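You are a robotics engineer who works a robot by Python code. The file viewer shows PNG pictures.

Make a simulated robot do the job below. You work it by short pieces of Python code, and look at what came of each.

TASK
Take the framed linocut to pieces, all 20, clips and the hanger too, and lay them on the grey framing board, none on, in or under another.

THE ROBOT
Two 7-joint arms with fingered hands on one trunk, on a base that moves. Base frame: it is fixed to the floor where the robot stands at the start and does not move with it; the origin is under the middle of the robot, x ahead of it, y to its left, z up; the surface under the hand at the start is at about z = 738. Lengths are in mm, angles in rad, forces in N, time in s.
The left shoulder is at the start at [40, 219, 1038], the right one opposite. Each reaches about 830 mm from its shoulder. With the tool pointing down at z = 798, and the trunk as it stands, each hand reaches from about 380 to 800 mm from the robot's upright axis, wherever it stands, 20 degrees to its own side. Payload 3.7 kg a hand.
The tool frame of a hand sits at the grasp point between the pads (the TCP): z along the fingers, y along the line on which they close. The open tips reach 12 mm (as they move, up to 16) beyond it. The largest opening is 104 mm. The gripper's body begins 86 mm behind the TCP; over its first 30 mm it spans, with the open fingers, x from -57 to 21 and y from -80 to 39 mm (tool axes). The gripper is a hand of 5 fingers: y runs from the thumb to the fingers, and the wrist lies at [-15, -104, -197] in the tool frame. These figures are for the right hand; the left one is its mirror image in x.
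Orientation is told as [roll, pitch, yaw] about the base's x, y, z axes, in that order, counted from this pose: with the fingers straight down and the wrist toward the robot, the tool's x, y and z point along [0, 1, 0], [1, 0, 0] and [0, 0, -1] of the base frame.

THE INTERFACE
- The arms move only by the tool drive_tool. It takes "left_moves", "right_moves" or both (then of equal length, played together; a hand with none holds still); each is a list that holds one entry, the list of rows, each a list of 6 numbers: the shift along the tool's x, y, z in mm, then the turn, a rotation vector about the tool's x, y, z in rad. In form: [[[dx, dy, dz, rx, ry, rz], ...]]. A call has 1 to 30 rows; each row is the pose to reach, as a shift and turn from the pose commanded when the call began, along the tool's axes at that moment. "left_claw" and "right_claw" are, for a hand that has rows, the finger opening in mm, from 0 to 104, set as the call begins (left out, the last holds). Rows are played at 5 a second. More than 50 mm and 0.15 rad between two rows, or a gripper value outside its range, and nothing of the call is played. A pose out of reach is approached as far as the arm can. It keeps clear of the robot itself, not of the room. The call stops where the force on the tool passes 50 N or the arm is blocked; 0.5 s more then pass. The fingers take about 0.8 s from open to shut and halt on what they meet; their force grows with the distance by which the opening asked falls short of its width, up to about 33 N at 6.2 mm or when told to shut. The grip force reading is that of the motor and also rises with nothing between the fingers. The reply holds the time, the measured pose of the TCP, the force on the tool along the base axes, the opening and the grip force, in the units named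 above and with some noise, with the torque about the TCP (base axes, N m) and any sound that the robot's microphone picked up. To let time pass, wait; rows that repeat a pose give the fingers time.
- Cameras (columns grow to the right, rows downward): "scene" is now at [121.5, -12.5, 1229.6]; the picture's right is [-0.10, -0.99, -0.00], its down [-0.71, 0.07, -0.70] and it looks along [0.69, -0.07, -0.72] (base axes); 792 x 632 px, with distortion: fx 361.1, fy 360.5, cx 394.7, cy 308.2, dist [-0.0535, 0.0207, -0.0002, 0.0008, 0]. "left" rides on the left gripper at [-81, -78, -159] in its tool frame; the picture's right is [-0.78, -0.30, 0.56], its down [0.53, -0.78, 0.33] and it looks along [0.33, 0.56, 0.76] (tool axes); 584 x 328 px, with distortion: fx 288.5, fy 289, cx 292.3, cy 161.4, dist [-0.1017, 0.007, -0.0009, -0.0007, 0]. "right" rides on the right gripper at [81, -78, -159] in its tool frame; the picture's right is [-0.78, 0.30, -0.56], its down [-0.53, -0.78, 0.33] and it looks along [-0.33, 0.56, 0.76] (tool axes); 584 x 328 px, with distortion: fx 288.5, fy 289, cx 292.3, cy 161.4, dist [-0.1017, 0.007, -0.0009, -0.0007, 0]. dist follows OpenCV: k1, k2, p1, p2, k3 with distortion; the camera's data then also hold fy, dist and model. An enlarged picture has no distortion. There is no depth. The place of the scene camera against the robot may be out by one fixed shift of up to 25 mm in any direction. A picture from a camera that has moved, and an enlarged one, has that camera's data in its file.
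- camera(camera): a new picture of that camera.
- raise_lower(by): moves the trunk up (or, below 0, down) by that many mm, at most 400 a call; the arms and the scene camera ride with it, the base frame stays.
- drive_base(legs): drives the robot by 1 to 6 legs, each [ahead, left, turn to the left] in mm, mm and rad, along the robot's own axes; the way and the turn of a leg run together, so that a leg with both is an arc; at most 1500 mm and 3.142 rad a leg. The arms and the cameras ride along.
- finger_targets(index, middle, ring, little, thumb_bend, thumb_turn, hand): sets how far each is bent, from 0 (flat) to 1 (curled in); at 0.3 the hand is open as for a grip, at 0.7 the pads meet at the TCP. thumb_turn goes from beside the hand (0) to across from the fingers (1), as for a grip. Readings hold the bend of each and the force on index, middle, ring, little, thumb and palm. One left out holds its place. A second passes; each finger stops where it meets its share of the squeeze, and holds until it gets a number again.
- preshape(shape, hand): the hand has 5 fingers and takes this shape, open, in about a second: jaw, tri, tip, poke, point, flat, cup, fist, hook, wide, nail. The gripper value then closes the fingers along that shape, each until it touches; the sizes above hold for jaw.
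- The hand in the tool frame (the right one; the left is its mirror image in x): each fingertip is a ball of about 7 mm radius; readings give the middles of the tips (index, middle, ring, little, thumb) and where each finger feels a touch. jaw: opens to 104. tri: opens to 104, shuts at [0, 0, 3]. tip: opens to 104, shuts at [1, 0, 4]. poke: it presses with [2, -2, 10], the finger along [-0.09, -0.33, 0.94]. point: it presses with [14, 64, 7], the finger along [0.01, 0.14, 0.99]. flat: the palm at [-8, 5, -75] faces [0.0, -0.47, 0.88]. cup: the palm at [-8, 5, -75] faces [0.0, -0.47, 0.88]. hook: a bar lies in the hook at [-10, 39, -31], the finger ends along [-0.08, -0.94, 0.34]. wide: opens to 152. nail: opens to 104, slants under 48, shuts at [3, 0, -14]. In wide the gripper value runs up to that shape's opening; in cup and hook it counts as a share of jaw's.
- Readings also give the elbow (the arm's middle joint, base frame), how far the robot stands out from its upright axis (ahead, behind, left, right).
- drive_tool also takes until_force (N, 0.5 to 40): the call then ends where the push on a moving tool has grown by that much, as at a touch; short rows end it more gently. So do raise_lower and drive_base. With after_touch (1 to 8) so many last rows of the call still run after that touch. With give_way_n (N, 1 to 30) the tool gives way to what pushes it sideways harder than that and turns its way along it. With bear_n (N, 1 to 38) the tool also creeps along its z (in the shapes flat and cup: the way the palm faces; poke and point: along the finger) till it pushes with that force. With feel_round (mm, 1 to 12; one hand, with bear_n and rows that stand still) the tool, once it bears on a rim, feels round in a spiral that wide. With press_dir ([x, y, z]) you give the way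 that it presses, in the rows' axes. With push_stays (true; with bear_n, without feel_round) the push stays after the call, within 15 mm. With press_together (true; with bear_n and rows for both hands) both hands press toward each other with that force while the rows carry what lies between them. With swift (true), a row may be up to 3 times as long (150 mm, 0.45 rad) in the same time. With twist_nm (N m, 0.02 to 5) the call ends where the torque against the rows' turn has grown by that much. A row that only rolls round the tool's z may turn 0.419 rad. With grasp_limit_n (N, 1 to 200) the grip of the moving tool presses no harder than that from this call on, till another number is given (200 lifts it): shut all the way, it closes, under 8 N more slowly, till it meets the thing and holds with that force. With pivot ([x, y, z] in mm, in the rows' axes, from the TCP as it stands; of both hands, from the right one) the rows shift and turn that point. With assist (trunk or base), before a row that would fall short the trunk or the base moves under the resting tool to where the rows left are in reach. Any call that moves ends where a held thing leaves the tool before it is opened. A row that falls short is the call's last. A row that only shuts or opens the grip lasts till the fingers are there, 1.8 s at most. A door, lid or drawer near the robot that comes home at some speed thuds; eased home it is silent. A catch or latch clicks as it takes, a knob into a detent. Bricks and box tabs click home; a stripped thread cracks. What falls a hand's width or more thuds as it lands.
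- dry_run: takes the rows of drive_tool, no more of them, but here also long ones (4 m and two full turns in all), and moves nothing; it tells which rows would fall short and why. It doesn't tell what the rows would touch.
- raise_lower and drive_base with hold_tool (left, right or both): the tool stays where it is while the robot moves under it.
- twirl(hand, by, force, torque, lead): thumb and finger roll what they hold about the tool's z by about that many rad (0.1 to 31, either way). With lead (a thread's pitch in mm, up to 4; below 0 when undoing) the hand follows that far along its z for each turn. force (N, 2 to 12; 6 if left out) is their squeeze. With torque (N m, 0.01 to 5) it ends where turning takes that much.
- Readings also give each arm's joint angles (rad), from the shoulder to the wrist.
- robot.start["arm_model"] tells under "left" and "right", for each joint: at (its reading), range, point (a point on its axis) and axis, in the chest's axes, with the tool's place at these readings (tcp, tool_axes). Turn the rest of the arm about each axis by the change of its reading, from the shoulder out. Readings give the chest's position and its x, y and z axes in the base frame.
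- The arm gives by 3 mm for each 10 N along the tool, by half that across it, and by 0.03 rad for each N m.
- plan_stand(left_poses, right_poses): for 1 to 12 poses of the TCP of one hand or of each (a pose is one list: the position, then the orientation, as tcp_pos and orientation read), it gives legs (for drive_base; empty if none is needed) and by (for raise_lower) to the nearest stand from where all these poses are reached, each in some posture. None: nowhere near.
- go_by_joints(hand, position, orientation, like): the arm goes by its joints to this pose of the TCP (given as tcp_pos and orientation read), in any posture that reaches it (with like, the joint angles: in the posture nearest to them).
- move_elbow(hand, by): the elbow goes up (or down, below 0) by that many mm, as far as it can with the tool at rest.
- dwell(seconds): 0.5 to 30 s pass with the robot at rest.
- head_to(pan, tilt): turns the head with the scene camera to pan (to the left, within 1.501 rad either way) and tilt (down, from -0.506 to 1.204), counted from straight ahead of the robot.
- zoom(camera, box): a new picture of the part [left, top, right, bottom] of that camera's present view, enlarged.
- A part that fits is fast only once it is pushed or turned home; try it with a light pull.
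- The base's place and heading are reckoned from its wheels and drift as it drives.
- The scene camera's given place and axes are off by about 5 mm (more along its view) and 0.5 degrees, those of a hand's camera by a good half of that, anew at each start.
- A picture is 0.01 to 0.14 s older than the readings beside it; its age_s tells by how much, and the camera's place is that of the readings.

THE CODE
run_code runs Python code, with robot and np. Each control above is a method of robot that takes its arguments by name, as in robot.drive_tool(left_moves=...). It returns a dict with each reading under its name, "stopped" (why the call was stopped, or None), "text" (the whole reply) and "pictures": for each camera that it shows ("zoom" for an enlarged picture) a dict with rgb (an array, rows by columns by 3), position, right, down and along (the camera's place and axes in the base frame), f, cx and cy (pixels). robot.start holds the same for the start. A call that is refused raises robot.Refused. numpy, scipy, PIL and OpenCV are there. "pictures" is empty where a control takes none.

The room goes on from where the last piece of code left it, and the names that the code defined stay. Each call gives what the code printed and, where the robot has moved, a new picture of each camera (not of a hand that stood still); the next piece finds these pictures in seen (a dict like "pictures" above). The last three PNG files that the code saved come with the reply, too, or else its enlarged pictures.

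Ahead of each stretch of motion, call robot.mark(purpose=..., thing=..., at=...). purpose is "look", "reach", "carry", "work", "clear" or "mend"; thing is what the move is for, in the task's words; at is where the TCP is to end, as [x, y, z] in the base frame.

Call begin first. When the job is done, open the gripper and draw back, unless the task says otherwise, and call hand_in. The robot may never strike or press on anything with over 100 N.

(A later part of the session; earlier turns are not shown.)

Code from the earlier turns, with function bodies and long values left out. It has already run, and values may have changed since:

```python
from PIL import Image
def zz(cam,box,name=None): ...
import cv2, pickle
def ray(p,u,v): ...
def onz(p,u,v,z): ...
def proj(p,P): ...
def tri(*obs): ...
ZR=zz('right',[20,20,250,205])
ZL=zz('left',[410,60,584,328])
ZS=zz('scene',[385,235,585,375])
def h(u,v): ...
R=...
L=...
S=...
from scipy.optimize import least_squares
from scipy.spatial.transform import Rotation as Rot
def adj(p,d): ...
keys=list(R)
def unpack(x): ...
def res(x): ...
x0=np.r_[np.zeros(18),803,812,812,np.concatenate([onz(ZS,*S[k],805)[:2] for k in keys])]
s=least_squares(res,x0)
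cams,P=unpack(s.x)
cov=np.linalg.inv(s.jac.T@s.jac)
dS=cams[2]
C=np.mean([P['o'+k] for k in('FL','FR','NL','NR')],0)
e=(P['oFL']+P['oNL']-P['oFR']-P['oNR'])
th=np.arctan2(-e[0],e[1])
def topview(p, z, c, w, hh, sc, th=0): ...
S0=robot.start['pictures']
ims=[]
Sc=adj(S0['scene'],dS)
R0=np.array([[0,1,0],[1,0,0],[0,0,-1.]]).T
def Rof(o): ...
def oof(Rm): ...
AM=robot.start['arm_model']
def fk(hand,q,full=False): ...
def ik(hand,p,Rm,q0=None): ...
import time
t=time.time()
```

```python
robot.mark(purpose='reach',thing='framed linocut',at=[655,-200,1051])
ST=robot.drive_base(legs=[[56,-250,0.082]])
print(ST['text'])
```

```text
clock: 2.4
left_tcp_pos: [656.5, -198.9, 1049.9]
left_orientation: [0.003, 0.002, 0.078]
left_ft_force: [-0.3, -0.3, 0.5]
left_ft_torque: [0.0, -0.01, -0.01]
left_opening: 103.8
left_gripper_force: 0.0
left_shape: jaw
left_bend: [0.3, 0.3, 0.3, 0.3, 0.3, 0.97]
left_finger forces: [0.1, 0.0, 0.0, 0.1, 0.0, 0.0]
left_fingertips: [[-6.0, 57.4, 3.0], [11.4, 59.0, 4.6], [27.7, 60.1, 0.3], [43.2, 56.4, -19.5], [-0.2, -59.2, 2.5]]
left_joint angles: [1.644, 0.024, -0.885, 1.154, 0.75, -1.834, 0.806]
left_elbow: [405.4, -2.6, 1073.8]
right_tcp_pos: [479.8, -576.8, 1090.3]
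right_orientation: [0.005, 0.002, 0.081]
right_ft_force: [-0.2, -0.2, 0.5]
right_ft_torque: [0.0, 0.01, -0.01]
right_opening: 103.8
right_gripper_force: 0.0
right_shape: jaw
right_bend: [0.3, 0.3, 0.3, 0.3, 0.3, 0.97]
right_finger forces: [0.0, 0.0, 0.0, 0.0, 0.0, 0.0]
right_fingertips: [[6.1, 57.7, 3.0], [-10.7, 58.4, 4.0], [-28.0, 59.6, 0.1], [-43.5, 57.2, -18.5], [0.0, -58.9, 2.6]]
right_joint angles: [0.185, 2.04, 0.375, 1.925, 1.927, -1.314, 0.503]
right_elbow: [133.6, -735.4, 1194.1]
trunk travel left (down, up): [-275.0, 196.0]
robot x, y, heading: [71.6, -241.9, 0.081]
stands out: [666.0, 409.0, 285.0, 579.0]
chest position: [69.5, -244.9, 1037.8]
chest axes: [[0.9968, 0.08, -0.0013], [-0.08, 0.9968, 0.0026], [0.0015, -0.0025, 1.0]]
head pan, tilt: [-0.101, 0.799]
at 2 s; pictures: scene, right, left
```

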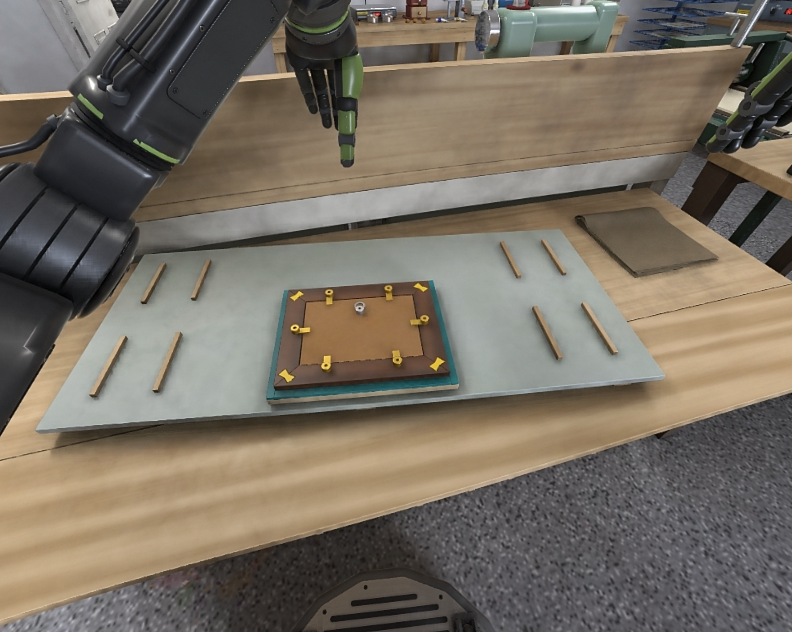

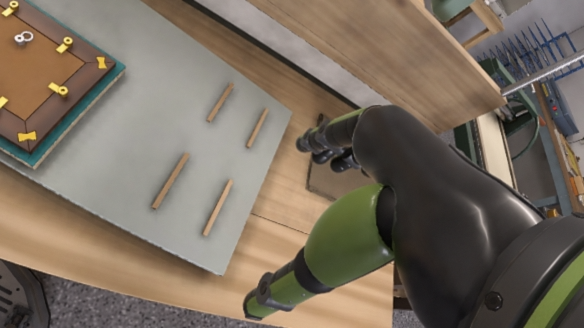

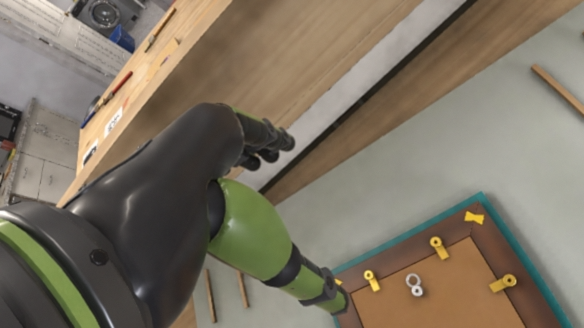

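```python
def adjc(p,d):
    # d in the camera's own axes
    q=dict(p); B=np.stack([p['right'],p['down'],p['along']],1)
    U,_,Vt=np.linalg.svd(B);B=U@Vt
    q['position']=np.array(p['position'])+B@d[:3]
    B2=B@Rot.from_rotvec(d[3:]).as_matrix()
    q['right'],q['down'],q['along']=B2.T
    return q
CAL={'scene':np.zeros(6),'left':np.zeros(6),'right':np.zeros(6)}
for n,p,d in(('scene',ZS,cams[2]),('right',ZR,cams[0]),('left',ZL,cams[1])):
    B=np.stack([p['right'],p['down'],p['along']],1); CAL[n]=np.r_[B.T@d[:3],B.T@d[3:]]
FP=np.array([563.4,-208.5,797.6,0.083])
def W(u,v,w=0,fp=None):
    fp=FP if fp is None else fp
    c,s=np.cos(fp[3]),np.sin(fp[3]); return np.array([fp[0]+u*c-v*s,fp[1]+u*s+v*c,fp[2]+w])
def Bd(X):
    c,s=np.cos(FP[3]),np.sin(FP[3]); d=np.array(X)-FP[:3]; return np.array([d[0]*c+d[1]*s,-d[0]*s+d[1]*c,d[2]])
KEY={'kFL':(80.5,106),'kFR':(80.5,-106),'kNL':(-80.5,106),'kNR':(-80.5,-106)}
def keyobs(p,cam,uv,show=None):
    q=adjc(p,CAL[cam]); c=W(*uv); sc=5;n=50
    px=proj(q,c)[0]; H_,W_=p['rgb'].shape[:2]
    if not(8<px[0]<W_-8 and 8<px[1]<H_-8): return None
    t=topview(q,c[2],c,n,n,sc,FP[3]).astype(float)
    y=(t[...,0]+t[...,1])/2-t[...,2]
    lo=np.median(y); hi=np.percentile(y,97)
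    if hi-lo<50: return None
    m=(y>(lo+hi)/2).astype(np.uint8)
    k,lab,st,ce=cv2.connectedComponentsWithStats(m)
    i=1+np.argmax(st[1:,4]); A=st[i,4]/sc**2
    if st[i,0]==0 or st[i,1]==0 or st[i,0]+st[i,2]>=n*sc or st[i,1]+st[i,3]>=n*sc: return None
    X=W(uv[0]+(n*sc/2-ce[i][1])/sc,uv[1]+(n*sc/2-ce[i][0])/sc)
    if show is not None: show.append(t.astype(np.uint8))
    return proj(q,X)[0],A
OBS=[]
def nop(p): return {k:v for k,v in p.items() if k!='rgb'}
for cam,p in(('scene',ZS),('right',ZR),('left',ZL)):
    for k,uv in KEY.items():
        o=keyobs(p,cam,uv)
        if o: OBS.append((0,cam,nop(p),k,o[0])); print(0,cam,k,o)
def zoomat(cam,X,half,base=None):
    p=adjc((base or seen[cam]),CAL[cam]); px=proj(p,X)[0]
    H_,W_=p['rgb'].shape[:2]
    hw=half; hh=half*H_/W_
    cx=np.clip(px[0],hw,W_-hw);cy=np.clip(px[1],hh,H_-hh)
    return zz(cam,[int(cx-hw),int(cy-hh),int(cx+hw),int(cy+hh)])
def addkeys(cams_,stand=1):
    for cam in cams_:
        base=robot.camera(camera=cam)['pictures'][cam]
        for k,uv in KEY.items():
            px=proj(adjc(base,CAL[cam]),W(*uv))[0];H_,W_=base['rgb'].shape[:2]
            if not(5<px[0]<W_-5 and 5<px[1]<H_-5): continue
            p=zoomat(cam,W(*uv),70,base)
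            o=keyobs(p,cam,uv)
            if o and 130<o[1]<230: OBS.append((stand,cam,nop(p),k,o[0]))
            print(stand,cam,k,o)
addkeys(['scene','left','right'])
Z1=zz('scene',[260,260,470,420])
```

```text
0 scene kFL (array([ 96.035, 169.35 ]), np.float64(201.12))
0 scene kFR (array([522.909, 119.331]), np.float64(206.76))
0 scene kNL (array([179.721, 429.587]), np.float64(198.72))
0 scene kNR (array([684.082, 358.69 ]), np.float64(204.88))
0 right kFL (array([273.272,  50.533]), np.float64(214.8))
0 right kFR (array([454.958, 161.013]), np.float64(219.92))
0 right kNL (array([165.641, 161.206]), np.float64(213.6))
0 right kNR (array([399.123, 272.556]), np.float64(215.28))
0 left kFL (array([369.844, 146.278]), np.float64(219.8))
0 left kFR (array([545.386,  35.307]), np.float64(219.28))
0 left kNL (array([480.682, 275.225]), np.float64(212.76))
1 scene kFL (array([398.586, 315.167]), np.float64(202.12))
1 scene kFR (array([392.095, 314.981]), np.float64(198.96))
1 scene kNL (array([397.522, 304.906]), np.float64(201.36))
1 scene kNR (array([387.592, 308.87 ]), np.float64(199.2))
1 left kFL None
1 left kFR (array([257.832, 152.892]), np.float64(205.76))
1 right kFR (array([318.439, 170.844]), np.float64(208.56))
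1 right kNR (array([134.219, 157.999]), np.float64(206.72))
at 2 s; pictures: 027_zoom.png, 028_zoom.png, 029_zoom.png
```

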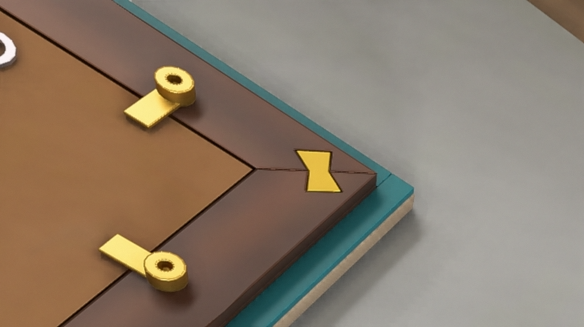

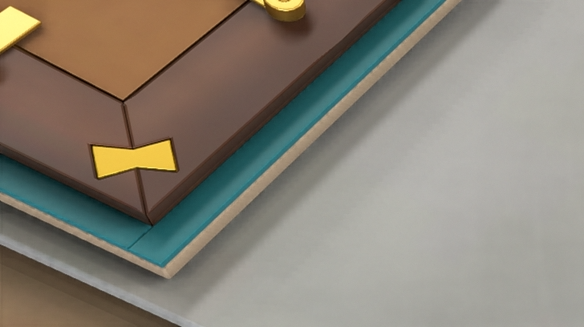

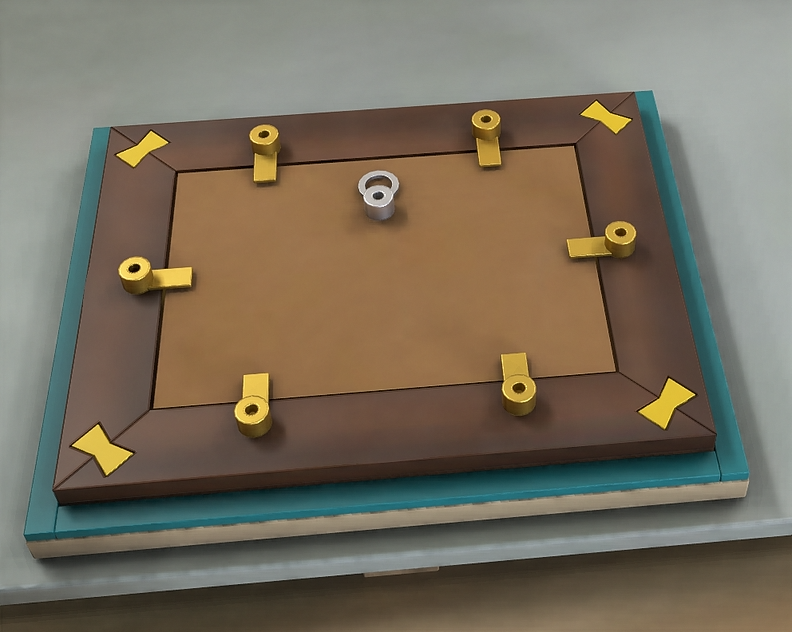

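```python
ZPRI=[]
def solve():
    global FP,CAL,KEY
    def un(x):
        cal={'scene':x[0:6],'left':x[6:12],'right':x[12:18]}
        f1=x[18:22]; f0=f1+np.r_[x[22:24],0,x[24]]
        return cal,[f0,f1],x[25:27]
    def rs(x):
        cal,f,ab=un(x); r=[]
        for st,cam,p,k,px in OBS:
            uv=np.sign(KEY[k])*ab; X=W(*uv,0,f[st]); q=adjc(p,cal[cam])
            dist=np.linalg.norm(X-q['position'])
            r+=list((proj(q,X)[0]-px)/p['f']*dist/.6)
        r+=list(x[0:3]/12)+list(x[3:6]/.007)
        for i in(6,12): r+=list(x[i:i+3]/2.)+list(x[i+3:i+6]/.004)
        r+=list(x[22:25]/[4,4,.01])
        for z in ZPRI: r.append((x[20]-z)/.5)
        return np.array(r)
    x0=np.r_[CAL['scene'],CAL['left'],CAL['right'],FP,0,0,0,80.5,106]
    s=least_squares(rs,x0,x_scale='jac'); cal,f,ab=un(s.x)
    CAL=cal; FP=f[1]; KEY={k:tuple(np.sign(KEY[k])*ab) for k in KEY}
    sd=np.sqrt(np.diag(np.linalg.inv(s.jac.T@s.jac)))
    print('cost',round(s.cost,1),len(OBS),'FP',FP,'sd',sd[18:22],'drift',s.x[22:25],'ab',ab)
    for k in cal: print(k,cal[k])
solve()
a=zoomat('scene',W(-75,50,5),22)
b=zoomat('left',W(32,0,5),35)
c=zoomat('scene',W(-80,106,0),25)
```

```text
cost 7.1 18 FP [ 565.573 -205.585  798.081    0.084] sd [2.052 2.557 4.577 0.003] drift [-2.356 -2.25   0.   ] ab [ 80.484 105.931]
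scene [ 8.632  0.036  9.299 -0.003 -0.006 -0.005]
left [-2.084 -0.053 -1.881  0.001  0.001  0.   ]
right [-0.78   0.993  2.171 -0.003  0.    -0.   ]
at 2 s; pictures: 030_zoom.png, 031_zoom.png, 032_zoom.png
```

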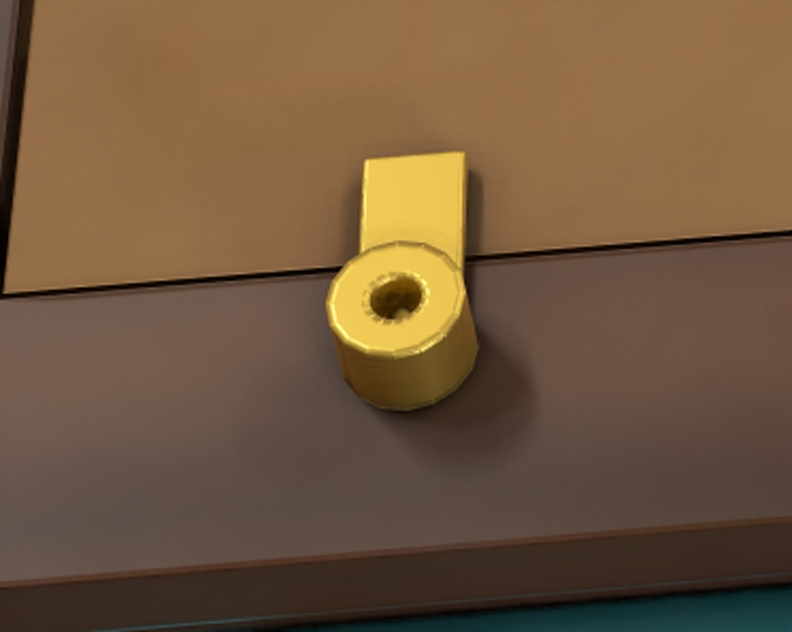

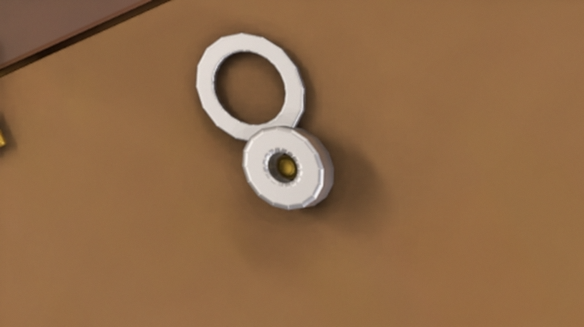

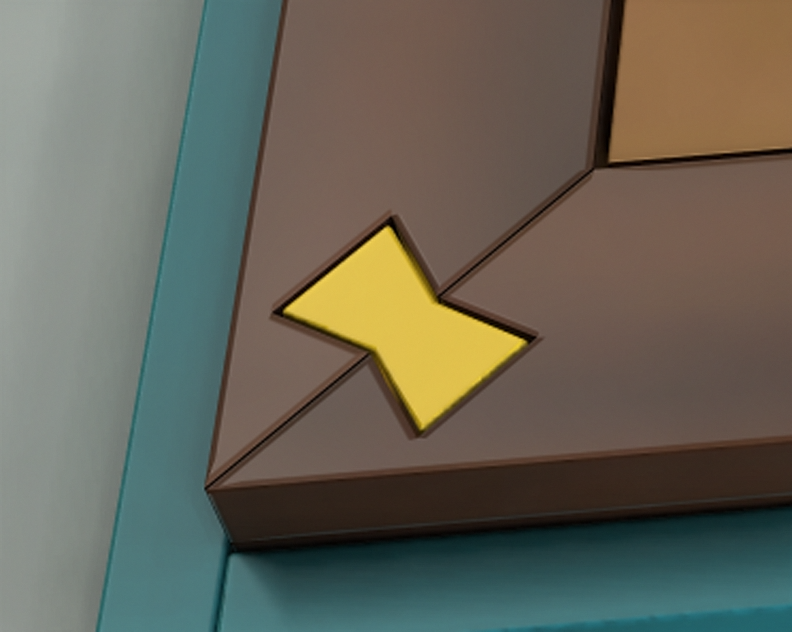

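```python
from scipy.spatial.transform import Slerp
def RB(yaw=0,pitch=0,roll=0):
    return Rot.from_euler('z',FP[3]+yaw).as_matrix()@Rot.from_euler('y',pitch).as_matrix()@Rot.from_euler('x',roll).as_matrix()@R0
def cur(h_): return np.array(ST[h_+'_tcp_pos'],float),Rof(ST[h_+'_orientation'])
def dense(start,wps,blend=30):
    pts=[start]+[(np.array(w[0],float),w[1] if w[1] is not None else None) for w in wps]
    for i in range(1,len(pts)):
        if pts[i][1] is None: pts[i]=(pts[i][0],pts[i-1][1])
    n=len(pts)-1; Ls=[max(np.linalg.norm(pts[i+1][0]-pts[i][0]),1e-6) for i in range(n)]
    sl=Slerp(range(n+1),Rot.from_matrix([p[1] for p in pts]))
    def lin(t):
        i=min(int(t),n-1); return pts[i][0]+(t-i)*(pts[i+1][0]-pts[i][0])
    ts=np.linspace(0,n,200*n+1); Ps=np.array([lin(t) for t in ts])
    for i in range(1,n):
        a=min(.5,blend/Ls[i-1]);b=min(.5,blend/Ls[i])
        m=np.where((ts>i-a)&(ts<i+b))[0]
        s=np.where(ts[m]<i,.5*(ts[m]-(i-a))/a,.5+.5*(ts[m]-i)/b)[:,None]
        Ps[m]=(1-s)**2*lin(i-a)+2*s*(1-s)*pts[i][0]+s*s*lin(i+b)
    return Ps,sl(ts)
def mkrows(paths,v=42,w=.125,blend=30,n=None):
    D={}
    for h_,wps in paths.items():
        st=cur(h_); Ps,Rs=dense(st,wps,blend)
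        ds=np.maximum(np.linalg.norm(np.diff(Ps,axis=0),axis=1)/v,(Rs[1:]*Rs[:-1].inv()).magnitude()/w)+1e-9
        D[h_]=(st,Ps,Rs,np.r_[0,np.cumsum(ds)])
    Sm=max(d[3][-1] for d in D.values())
    N=n or max(1,int(np.ceil(Sm)))
    def prof(N): 
        k=np.arange(N); return np.minimum(1,np.minimum((k+1)/2.2,(N-k)/2.8))
    if not n:
        while prof(N).sum()<Sm: N+=1
    fr=np.cumsum(prof(N));fr/=fr[-1]
    out={}
    for h_,(st,Ps,Rs,s) in D.items():
        rows=[]
        for f in fr:
            x=np.interp(f*s[-1],s,np.arange(len(s))); i=min(int(x),len(s)-2); a=x-i
            p=Ps[i]*(1-a)+Ps[i+1]*a; Rm=Rs[i+int(round(a))].as_matrix()
            rows.append([float(z) for z in np.r_[st[1].T@(p-st[0]),Rot.from_matrix(st[1].T@Rm).as_rotvec()]])
        out[h_+'_moves']=[rows]
    return out
def rep(r=None,hands=('left','right')):
    r=r or ST
    print('t',r['clock'],'stopped:',r['stopped'])
    for h_ in hands:
        o=oof(Rof(r[h_+'_orientation']));o[2]-=FP[3]
        print(' ',h_,'uvw',Bd(r[h_+'_tcp_pos']).round(1),'rpy',o.round(3),'F',r[h_+'_ft_force'],'T',r[h_+'_ft_torque'],'open',r[h_+'_opening'],'g',r[h_+'_gripper_force'],r[h_+'_finger forces'])
    known=('clock','left_','right_','trunk','robot x','stands','chest','head')
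    for l in r['text'].split('\n'):
        if not l.startswith(known) or 'touch' in l or 'mean' in l: print('  >',l)
def upd(r):
    global ST
    ST={**ST,**r}; return r
def go(left=None,right=None,v=42,w=.125,blend=30,n=None,dry=False,quiet=False,**kw):
    paths={k:p for k,p in(('left',left),('right',right)) if p}
    m=mkrows(paths,v,w,blend,n)
    if dry: return robot.dry_run(**m)['text']
    r=upd(robot.drive_tool(**m,**kw))
    if not quiet: rep(r,list(paths))
    return r
def rows(**kw):
    r=upd(robot.drive_tool(**kw)); rep(r,[h_ for h_ in('left','right') if h_+'_moves' in kw]); return r
def mark(p,t,X): robot.mark(purpose=p,thing=t,at=[round(float(x),1) for x in X])
pl=[(W(0,55,60),RB(-.8))]; pr=[(W(0,-100,60),RB(0.0))]
print(go(left=pl,right=pr,dry=True))
pr=[(W(0,-100,60),RB(0.4))]
print(go(left=pl,right=pr,dry=True))
```

```text
every row is in reach
left fingertips at the last pose, as now bent (base frame): [[599.0, -193.0, 856.0], [611.0, -181.0, 855.0], [623.0, -169.0, 859.0], [631.0, -155.0, 878.0], [515.0, -112.0, 857.0]]
right fingertips at the last pose, as now bent (base frame): [[631.0, -294.0, 857.0], [633.0, -311.0, 856.0], [634.0, -328.0, 860.0], [634.0, -343.0, 879.0], [514.0, -310.0, 858.0]]
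every row is in reach
left fingertips at the last pose, as now bent (base frame): [[599.0, -193.0, 856.0], [611.0, -181.0, 855.0], [623.0, -169.0, 859.0], [631.0, -155.0, 878.0], [515.0, -112.0, 857.0]]
right fingertips at the last pose, as now bent (base frame): [[622.0, -272.0, 857.0], [631.0, -287.0, 856.0], [638.0, -302.0, 860.0], [644.0, -316.0, 879.0], [521.0, -332.0, 858.0]]
at 2 s; pictures: scene
```

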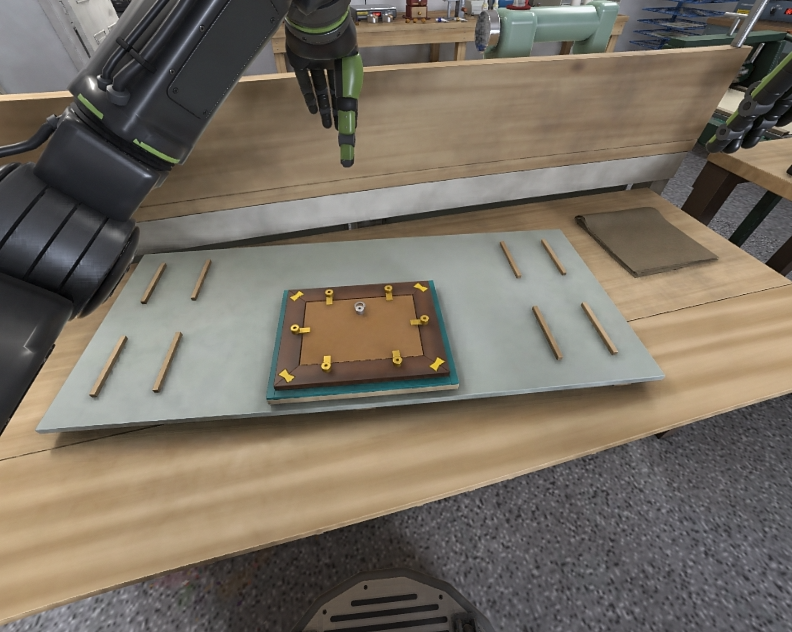

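```python
mark('reach','right clip',W(0,-100,60))
upd(robot.preshape(shape='tip',hand='right'))
upd(robot.preshape(shape='tip',hand='left'))
go(left=[(W(0,55,60),RB(-.8))],right=[(W(0,-100,60),RB(0.3))],left_claw=0,right_claw=30)
for h_ in('left','right'): print(ST[h_+'_fingertips'],ST[h_+'_joint angles'],ST[h_+'_elbow'])
print(ST['chest position'])
```

```text
t 7.7 stopped: None
  left uvw [-1.2 57.5 59.5] rpy [ 0.001 -0.003 -0.801] F [-0.4, 0.2, -0.4] T [-0.02, -0.01, 0.02] open 2.6 g 0.1 [0.0, 0.0, 0.0, 0.0, 0.0, 0.0]
  right uvw [  1.1 -99.6  58.9] rpy [-0.002 -0.003  0.294] F [-0.5, 0.2, -0.6] T [0.01, -0.02, 0.0] open 29.5 g 0.1 [0.0, 0.1, 0.0, 0.1, 0.0, 0.0]
  > left joints allow a turn about the tool's z of: [2.793, -3.142]
  > right joints allow a turn about the tool's z of: [0.349, -1.222]
[[-2.0, 5.9, 4.6], [8.8, -4.3, -47.2], [24.8, -7.2, -55.0], [36.3, -7.6, -62.4], [0.2, -13.8, 3.6]] [1.171, 0.562, -0.984, 1.838, 1.119, -1.377, 0.298] [333.1, 155.2, 942.6]
[[0.1, 22.6, 4.6], [-9.2, -4.2, -46.8], [-24.6, -7.2, -56.2], [-36.1, -8.4, -61.2], [0.9, -23.2, 3.6]] [-0.981, 2.557, 0.895, 1.972, 1.237, -0.777, 1.26] [369.8, -601.0, 1180.6]
[70.0, -242.5, 1037.1]
at 8 s; pictures: scene, right, left
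```

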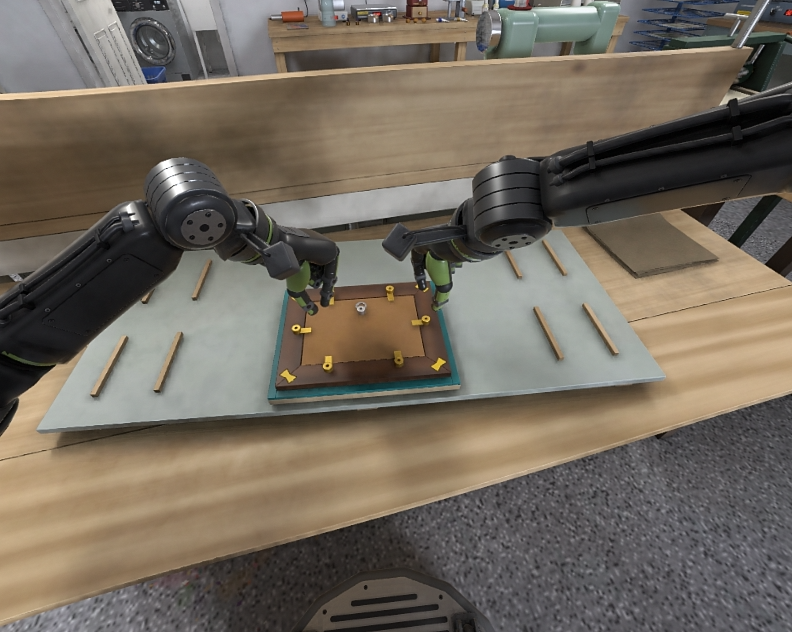

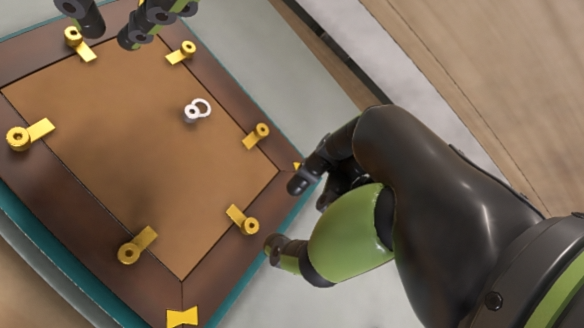

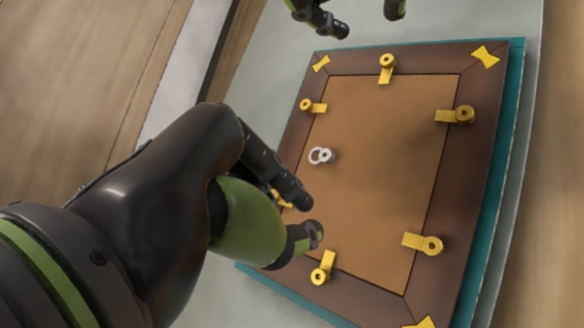

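```python
addkeys(['left','right'])
mark('reach','right clip',W(0,-100,60))
r=upd(robot.move_elbow(hand='right',by=-200)); rep(r); print(ST['right_joint angles'],ST['right_elbow'],ST['chest position'])
addkeys(['scene','right'])
solve()
```

```text
1 left kFL None
1 left kFR (array([301.027, 168.871]), np.float64(205.8))
1 left kNR (array([280.99 , 177.863]), np.float64(198.24))
1 right kFL None
1 right kFR None
1 right kNR (array([306.8  , 263.917]), np.float64(202.44))
t 8.7 stopped: None
  left uvw [ 0.3 57.6 60.4] rpy [ 0.001 -0.003 -0.801] F [1.0, -0.7, 0.0] T [-0.01, 0.01, -0.02] open 0.0 g 33.3 [0.1, 0.0, 0.0, 0.1, 0.0, 0.0]
  right uvw [  1.2 -99.8  59. ] rpy [-0.002 -0.003  0.294] F [-0.3, 0.0, 0.8] T [0.05, -0.05, 0.0] open 29.5 g 0.1 [0.0, 0.1, 0.1, 0.1, 0.0, 0.0]
  > right hand out of reach, approached as far as the arm can: row 1
[-1.145, 2.47, 1.115, 1.972, 1.194, -0.939, 1.176] [376.8, -618.3, 1134.2] [69.3, -241.9, 1036.6]
1 scene kFL (array([397.372, 324.537]), np.float64(153.16))
1 scene kFR None
1 scene kNL (array([403.982, 313.597]), np.float64(202.52))
1 scene kNR (array([395.989, 315.627]), np.float64(200.6))
1 right kFL None
1 right kFR None
1 right kNR (array([305.805, 263.534]), np.float64(202.6))
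cost 16.6 25 FP [ 563.785 -203.66   797.739    0.086] sd [0.854 1.015 1.73  0.003] drift [-1.766 -2.149 -0.001] ab [ 80.44  106.021]
scene [ 7.098  1.833  8.655 -0.002 -0.007 -0.006]
left [-3.689  1.697 -2.283 -0.     0.    -0.   ]
right [-3.199  1.191  1.125 -0.002  0.001 -0.001]
at 9 s; pictures: scene, 055_zoom.png, 056_zoom.png, 057_zoom.png
```

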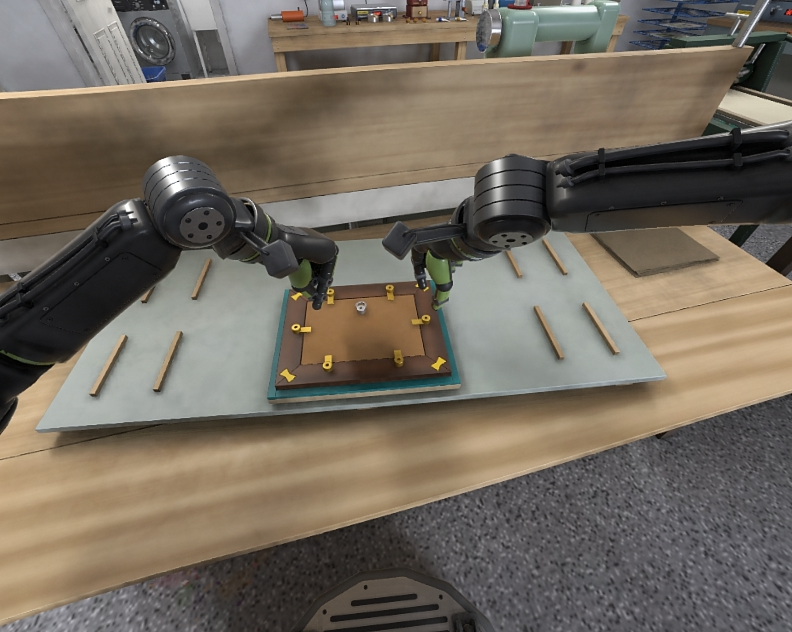

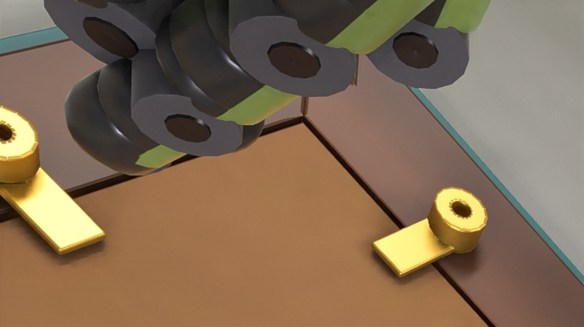

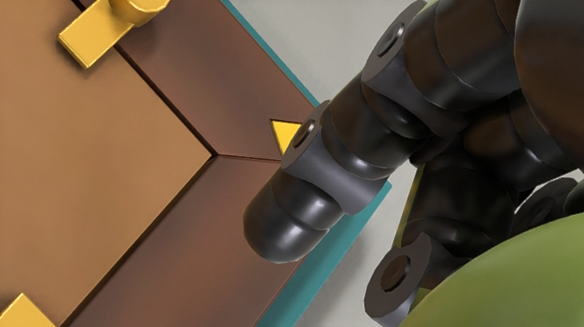

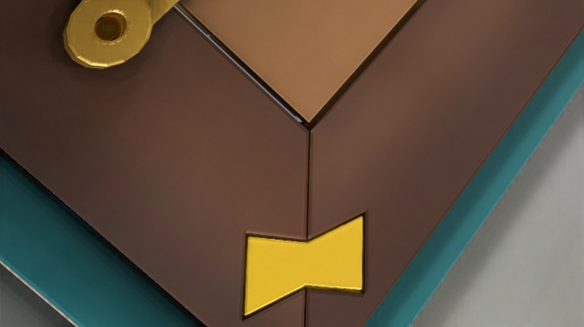

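```python
OBS=[o for o in OBS if not(o[1]=='scene' and o[3]=='kFL' and abs(o[4][1]-324.5)<.2)]
solve()
print(go(right=[(W(0,-100,11),RB(0.15))],dry=True))
mark('reach','frame (hold it down)',W(0,50,11))
go(left=[(W(0,50,21),RB(-.8))],right=[(W(0,-100,30),RB(0.15))],v=25)
go(left=[(W(0,50,3),RB(-.8))],v=4,until_force=3)
print(ST['left_fingertips'],ST['left_tcp_pos'],ST['right_fingertips'])
```

```text
cost 10.7 24 FP [ 563.896 -203.72   797.794    0.085] sd [0.855 1.015 1.73  0.003] drift [-1.878 -2.016  0.   ] ab [ 80.495 105.955]
scene [ 7.366  1.289  8.32  -0.003 -0.007 -0.006]
left [-3.516  1.63  -2.401 -0.    -0.    -0.   ]
right [-3.281  1.175  1.063 -0.002  0.001 -0.001]
every row is in reach
right fingertips at the last pose, as now bent (base frame): [[593.0, -298.0, 807.0], [570.0, -313.0, 858.0], [571.0, -329.0, 867.0], [573.0, -341.0, 873.0], [549.0, -309.0, 808.0]]
t 10.2 stopped: None
  left uvw [-3.5 50.7 19.1] rpy [ 0.001 -0.001 -0.802] F [-0.5, 0.0, 0.1] T [-0.03, 0.03, -0.04] open 0.0 g 32.6 [0.1, 0.0, 0.1, 0.0, 0.0, 0.0]
  right uvw [   0.5 -101.    33. ] rpy [0.004 0.002 0.159] F [-0.2, -0.9, -0.3] T [-0.02, -0.02, -0.01] open 29.5 g 0.1 [0.0, 0.0, 0.0, 0.0, 0.0, 0.1]
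  > left joints allow a turn about the tool's z of: [2.967, -2.793]
  > right joints allow a turn about the tool's z of: [0.0, -0.698]
t 12.2 stopped: stopped in row 6 (left hand): the force on the tool changed by as much as was asked; the commanded pose now lies on the row's line, as far along as the tool got
  left uvw [ 2.7 48.2  9.6] rpy [ 0.003 -0.005 -0.802] F [0.3, 0.0, 3.2] T [-0.01, -0.02, -0.03] open 0.0 g 32.7 [0.0, 0.0, 0.0, 0.0, 0.0, 0.0]
  > left joints allow a turn about the tool's z of: [2.967, -2.793]
  > stopped in row 6 (left hand): the force on the tool changed by as much as was asked; the commanded pose now lies on the row's line, as far along as the tool got
[[-2.2, -5.4, 1.2], [8.9, -2.3, -48.7], [25.4, -6.5, -56.4], [36.5, -10.0, -61.6], [6.7, 2.9, 0.7]] [562.5, -155.5, 807.4] [[0.1, 22.6, 4.6], [-9.2, -4.2, -46.8], [-24.6, -7.2, -56.2], [-36.1, -8.4, -61.2], [0.9, -23.2, 3.6]]
at 13 s; pictures: scene, right, left
```

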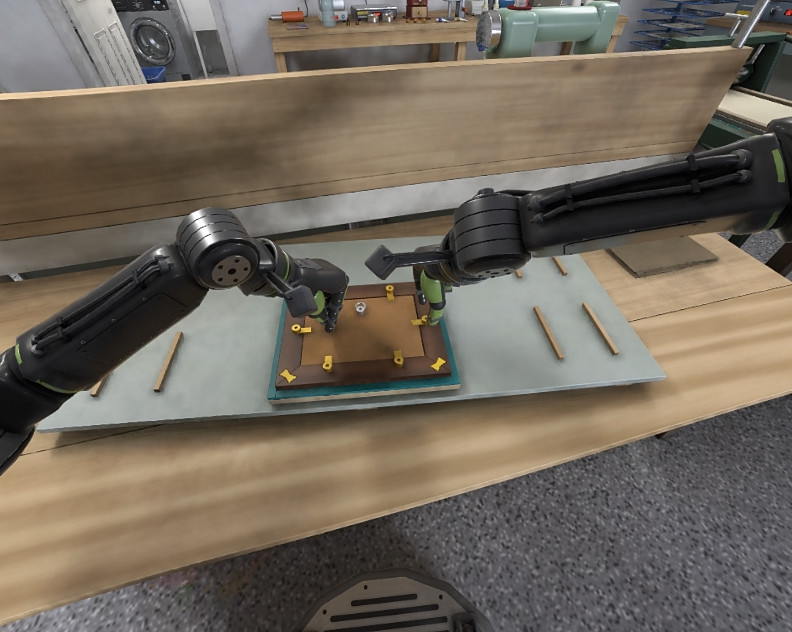

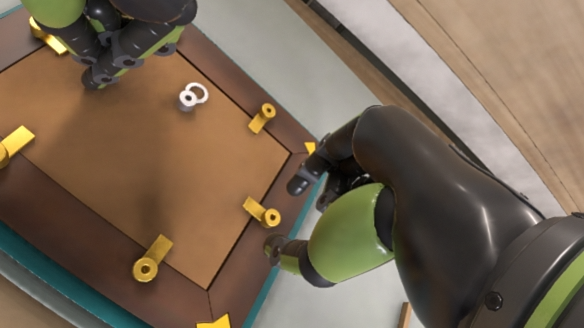

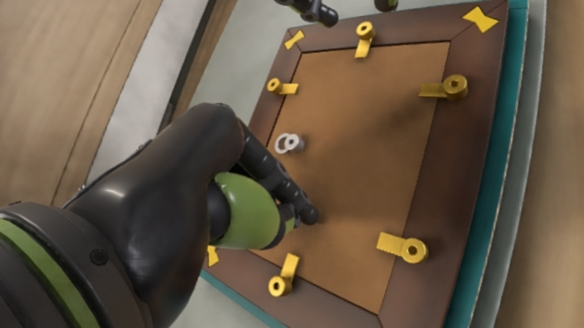

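```python
r=robot.camera(camera='right'); print(r['text']); print([k for k in r])
print(ST['text'])
```

```text
taken
['stopped', 'text', 'taken', 'pictures']
clock: 12.2
left_tcp_pos: [562.5, -155.5, 807.4]
left_orientation: [0.003, -0.005, -0.717]
left_ft_force: [0.3, 0.0, 3.2]
left_ft_torque: [-0.01, -0.02, -0.03]
left_opening: 0.0
left_gripper_force: 32.7
left_shape: tip
left_bend: [0.73, 0.94, 0.95, 0.97, 0.7, 1.0]
left_finger forces: [0.0, 0.0, 0.0, 0.0, 0.0, 0.0]
left_fingertips: [[-2.2, -5.4, 1.2], [8.9, -2.3, -48.7], [25.4, -6.5, -56.4], [36.5, -10.0, -61.6], [6.7, 2.9, 0.7]]
left_joint angles: [1.077, 0.555, -1.03, 1.826, 1.026, -1.286, 0.291]
left_elbow: [325.9, 151.8, 912.8]
right_tcp_pos: [572.7, -304.3, 830.6]
right_orientation: [0.005, 0.003, 0.24]
right_ft_force: [0.2, -0.2, -0.4]
right_ft_torque: [0.0, 0.0, 0.03]
right_opening: 29.5
right_gripper_force: 0.0
right_shape: tip
right_bend: [0.58, 0.93, 0.95, 0.96, 0.59, 1.0]
right_finger forces: [0.1, 0.0, 0.0, 0.0, 0.0, 0.1]
right_fingertips: [[0.1, 22.6, 4.6], [-9.2, -4.2, -46.8], [-24.6, -7.2, -56.2], [-36.1, -8.4, -61.2], [0.9, -23.2, 3.6]]
right_joint angles: [-1.157, 2.538, 1.035, 1.99, 1.079, -0.976, 1.442]
right_elbow: [391.2, -601.8, 1137.8]
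left joints allow a turn about the tool's z of: [2.967, -2.793]
trunk travel left (down, up): [-275.0, 197.0]
robot x, y, heading: [71.6, -241.9, 0.081]
stands out: [559.0, 409.0, 446.0, 459.0]
chest position: [70.3, -243.3, 1037.9]
chest axes: [[0.9968, 0.0801, -0.0017], [-0.0801, 0.9968, 0.0002], [0.0017, 0.0, 1.0]]
head pan, tilt: [-0.101, 0.799]
stopped in row 6 (left hand): the force on the tool changed by as much as was asked; the commanded pose now lies on the row's line, as far along as the tool got
at 15 s; pictures: none, as the robot has not moved
```

```python
CAMT={'right':(np.array([81,-78,-159.]),),'left':(np.array([-81,-78,-159.]),)}
def camB(p):
    B=np.stack([p['right'],p['down'],p['along']],1);U,_,Vt=np.linalg.svd(B);return U@Vt
MOUNT={}
for h_ in('left','right'):
    p=S0[h_];Rm=Rof(robot.start[h_+'_orientation']);t=np.array(robot.start[h_+'_tcp_pos'])
    MOUNT[h_]=(Rm.T@(p['position']-t),Rm.T@camB(p)); print(MOUNT[h_])
PIC={}
def sync(h_):
    p=robot.camera(camera=h_)['pictures'][h_]; PIC[h_]=p
    Rm=camB(p)@MOUNT[h_][1].T; t=p['position']-Rm@MOUNT[h_][0]
    ST[h_+'_tcp_pos']=t; ST[h_+'_orientation']=oof(Rm); return t,Rm
for i in range(2):
  for h_ in('left','right'):
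    t,Rm=sync(h_); print(h_,t,Bd(t),oof(Rm))
ZPRI=[799.0]; addkeys(['left','right']); solve()
HUB={'R':(0,-100),'L':(0,100),'FR':(74.8,-50),'FL':(74.8,50),'NR':(-74.8,-50),'NL':(-74.8,50),'H':(32,0)}
def circ(c,r,n=40,ax=None):
    a=np.linspace(0,2*np.pi,n); e1=np.array([1,0,0.]);e2=np.array([0,1,0.])
    if ax is not None:
        ax=ax/np.linalg.norm(ax); e1=np.cross(ax,[.3,.2,1]);e1/=np.linalg.norm(e1);e2=np.cross(ax,e1)
    return np.array(c)+r*(np.cos(a)[:,None]*e1+np.sin(a)[:,None]*e2)
def overlay(p,cam,curves,name='ov.png',k=2,tips=None):
    q=adjc(p,CAL[cam]); im=cv2.resize(np.ascontiguousarray(p['rgb']),None,fx=k,fy=k,interpolation=cv2.INTER_CUBIC)
    curves=list(curves)
    if tips:
        t,Rm=cur(tips)
        for i in(0,4):
            c=t+Rm@np.array(ST[tips+'_fingertips'][i]); curves.append(circ(c,7,ax=c-q['position']))
    for c in curves:
        px=(proj(q,c)+.5)*k-.5
        cv2.polylines(im,[np.round(px*16).astype(np.int32)],False,(255,0,255),1,cv2.LINE_AA,4)
    Image.fromarray(im).save(name)
t,Rm=sync('right')
p=zoomat('right',t+[0,0,-10],90,PIC['right'])
overlay(p,'right',[circ(W(*uv,9),6.5) for uv in HUB.values()],'ov1.png',tips='right')
p=zoomat('left',W(-30,-60,5),150,PIC['left'])
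overlay(p,'left',[circ(W(*uv,9),6.5) for uv in HUB.values()],'ov2.png',tips='right')
p=zoomat('scene',W(0,-60,5),70)
overlay(p,'scene',[circ(W(*uv,9),6.5) for uv in HUB.values()],'ov3.png',k=1,tips='right')
```

```text
(array([ -81.841,  -79.577, -158.844]), array([[-0.777,  0.534,  0.334],
       [-0.295, -0.777,  0.556],
       [ 0.556,  0.333,  0.761]]))
(array([  80.424,  -80.262, -162.159]), array([[-0.775, -0.535, -0.335],
       [ 0.297, -0.777,  0.555],
       [-0.558,  0.331,  0.761]]))
left [ 560.925 -156.348  807.879] [ 1.07  47.453 10.085] [ 0.001 -0.003 -0.717]
right [ 573.833 -302.988  829.51 ] [  1.455 -99.754  31.715] [0.005 0.003 0.236]
left [ 560.925 -156.348  807.879] [ 1.07  47.453 10.085] [ 0.001 -0.003 -0.717]
right [ 573.833 -302.988  829.51 ] [  1.455 -99.754  31.715] [0.005 0.003 0.236]
1 left kFL (array([306.29 , 168.406]), np.float64(153.88))
1 left kFR (array([299.742, 169.858]), np.float64(209.04))
1 left kNR (array([277.839, 105.712]), np.float64(201.0))
1 right kFR (array([283.555, 139.812]), np.float64(104.16))
cost 18.6 27 FP [ 563.408 -202.93   798.89     0.087] sd [0.7   0.878 0.479 0.003] drift [-1.715 -2.038 -0.001] ab [ 80.299 106.043]
scene [ 6.454 -0.283  7.066 -0.005 -0.007 -0.007]
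left [-5.294  1.293 -2.218 -0.001  0.003  0.001]
right [-3.099  0.678  0.49  -0.002 -0.    -0.001]
at 24 s; pictures: ov1.png, ov2.png, ov3.png
```

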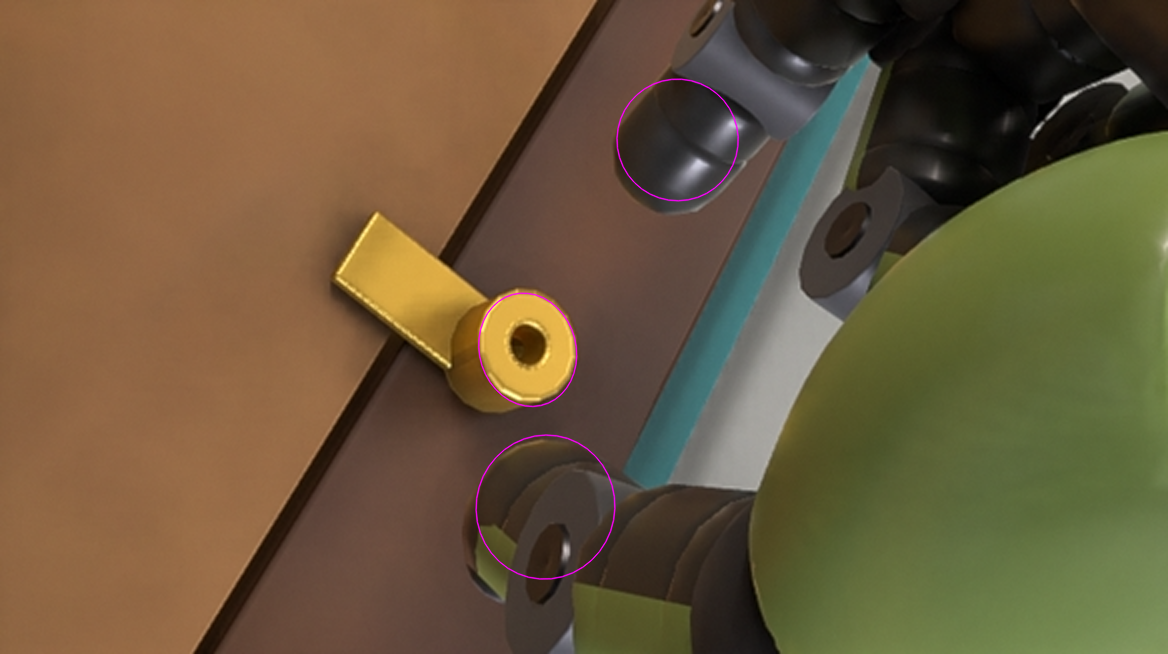

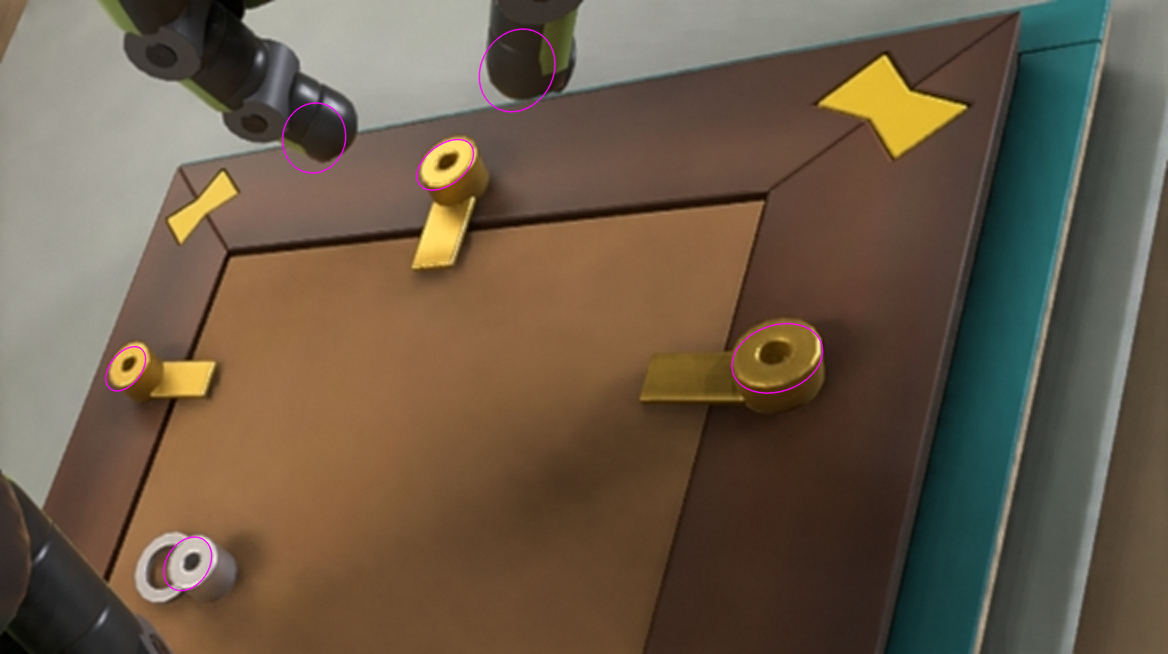

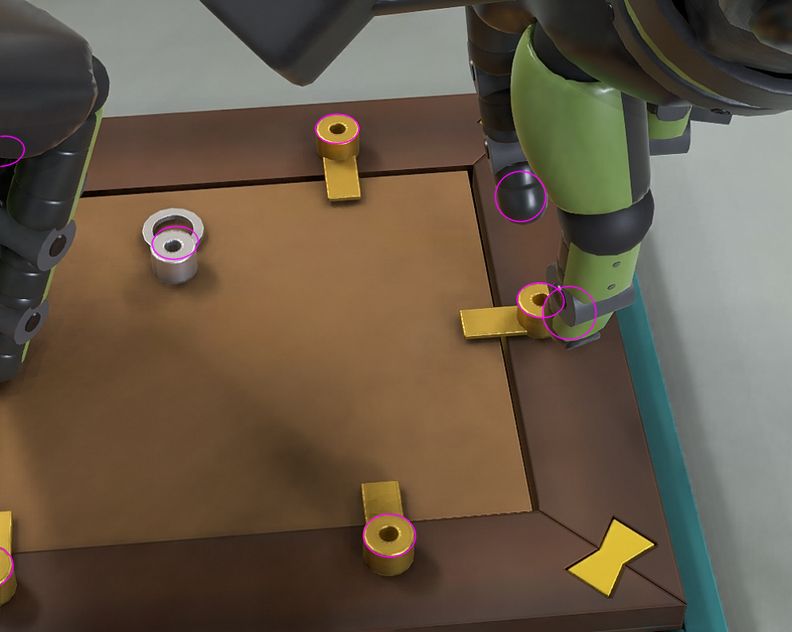

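```python
Br=np.array([[-0.776,0.296,-0.557],[-0.5345,-0.777,0.332],[-0.3345,0.5555,0.761]]).T
U,_,Vt=np.linalg.svd(Br);Br=U@Vt
Bl=np.diag([-1,1,1.])@Br@np.diag([-1,1,1.])
MOUNT={'right':(np.array([81,-78,-159.]),Br),'left':(np.array([-81,-78,-159.]),Bl)}
OBS=[o for o in OBS if not(o[1]=='left' and o[3]=='kFL' and abs(o[4][0]-306.29)<.1)]
for h_ in('left','right'):
    t,Rm=sync(h_); print(h_,t,Bd(t),oof(Rm))
solve()
HUB['H']=(30.7,0)
Z6=[0,0,0,0,0,0]
mark('work','frame (hold it down)',cur('left')[0])
rows(left_moves=[[Z6]*4],bear_n=10,push_stays=True)
sync('right')
def pinchpos(uv,w,Rm,off=(.7,0,0)): return W(*uv,w)-Rm@np.array(off)
mark('reach','right clip',W(0,-100,11.5))
Rm=RB(0.1)
go(right=[(pinchpos(HUB['R'],16,Rm),Rm)],v=15,right_claw=24)
t,Rm_=sync('right');print(Bd(t))
go(right=[(pinchpos(HUB['R'],9,Rm),Rm)],v=2.5,until_force=1.5)
t,Rm_=sync('right');print(Bd(t),ST['right_fingertips'],ST['right_joint angles'],ST['left_ft_force'])
p=zoomat('right',t+[0,0,-5],70,PIC['right'])
overlay(p,'right',[circ(W(*uv,9),6.5) for uv in HUB.values()],'ov1.png',tips='right')
sync('left');p=zoomat('left',W(0,-100,5),50,PIC['left'])
overlay(p,'left',[circ(W(*uv,9),6.5) for uv in HUB.values()],'ov2.png',tips='right')
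```

```text
left [ 559.144 -156.015  807.685] [-0.19  47.108  8.796] [ 0.    -0.003 -0.716]
right [ 571.767 -304.197  832.704] [  -0.43  -101.61    33.814] [0.004 0.003 0.237]
cost 15.1 26 FP [ 563.684 -203.478  798.873    0.086] sd [0.836 0.931 0.479 0.003] drift [-1.769 -2.02   0.   ] ab [ 80.481 105.985]
scene [ 7.199  0.554  7.312 -0.004 -0.008 -0.007]
left [-4.891  1.787 -2.929 -0.     0.001 -0.001]
right [-2.92   0.952  0.289 -0.002  0.001 -0.001]
t 28.0 stopped: None
  left uvw [ 0.2 47.2  8.9] rpy [ 0.004 -0.009 -0.803] F [-0.3, 0.5, 9.4] T [0.03, -0.06, 0.03] open 0.0 g 33.2 [0.0, 0.1, 0.0, 0.1, 17.0, 0.0]
  > left_mean force: [0.8, 0.59, 7.42]
  > left_touch: [-, -, -, -, [4.4, 0.0, 3.1]]
  > right_mean force: [-0.02, 0.45, 0.01]
  > left joints allow a turn about the tool's z of: [2.967, -2.793]
t 28.9 stopped: None
  right uvw [   0.6 -101.7   20.8] rpy [0.004 0.003 0.118] F [0.6, 0.0, -0.4] T [0.03, -0.02, 0.03] open 21.9 g 0.1 [0.1, 0.0, 0.1, 0.1, 0.0, 0.0]
  > left_touch: [-, -, -, -, [4.0, 0.5, 3.9]]
  > right hand out of reach, approached as far as the arm can: row 2 (row 2: joint 1, 2 at its end (1 is at the shoulder); short by 4.0 mm and 0.017 rad)
  > right joints allow a turn about the tool's z of: [0.0, -0.524]
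[  -0.222 -101.892   23.531]
t 29.8 stopped: None
  right uvw [  -2.1 -104.    17.3] rpy [0.003 0.004 0.12 ] F [-0.8, 0.2, -0.2] T [0.03, -0.02, 0.01] open 25.0 g 0.0 [0.0, 0.0, 0.0, 0.1, 0.0, 0.0]
  > left_touch: [-, -, -, -, [3.9, 0.1, 3.2]]
  > right hand out of reach, approached as far as the arm can: row 4 (row 4: joint 1, 2 at its end (1 is at the shoulder); short by 4.0 mm and 0.0 rad)
  > right joints allow a turn about the tool's z of: [0.0, -0.524]
[  -1.346 -104.549   18.191] [[0.0, 18.4, 3.9], [-9.2, -4.2, -46.8], [-24.6, -7.2, -56.2], [-36.2, -7.7, -62.9], [0.0, -19.7, 3.1]] [-1.168, 2.555, 0.995, 1.991, 1.035, -0.965, 1.515] [0.4, -0.5, 10.1]
at 30 s; pictures: scene, right, ov1.png, ov2.png
```

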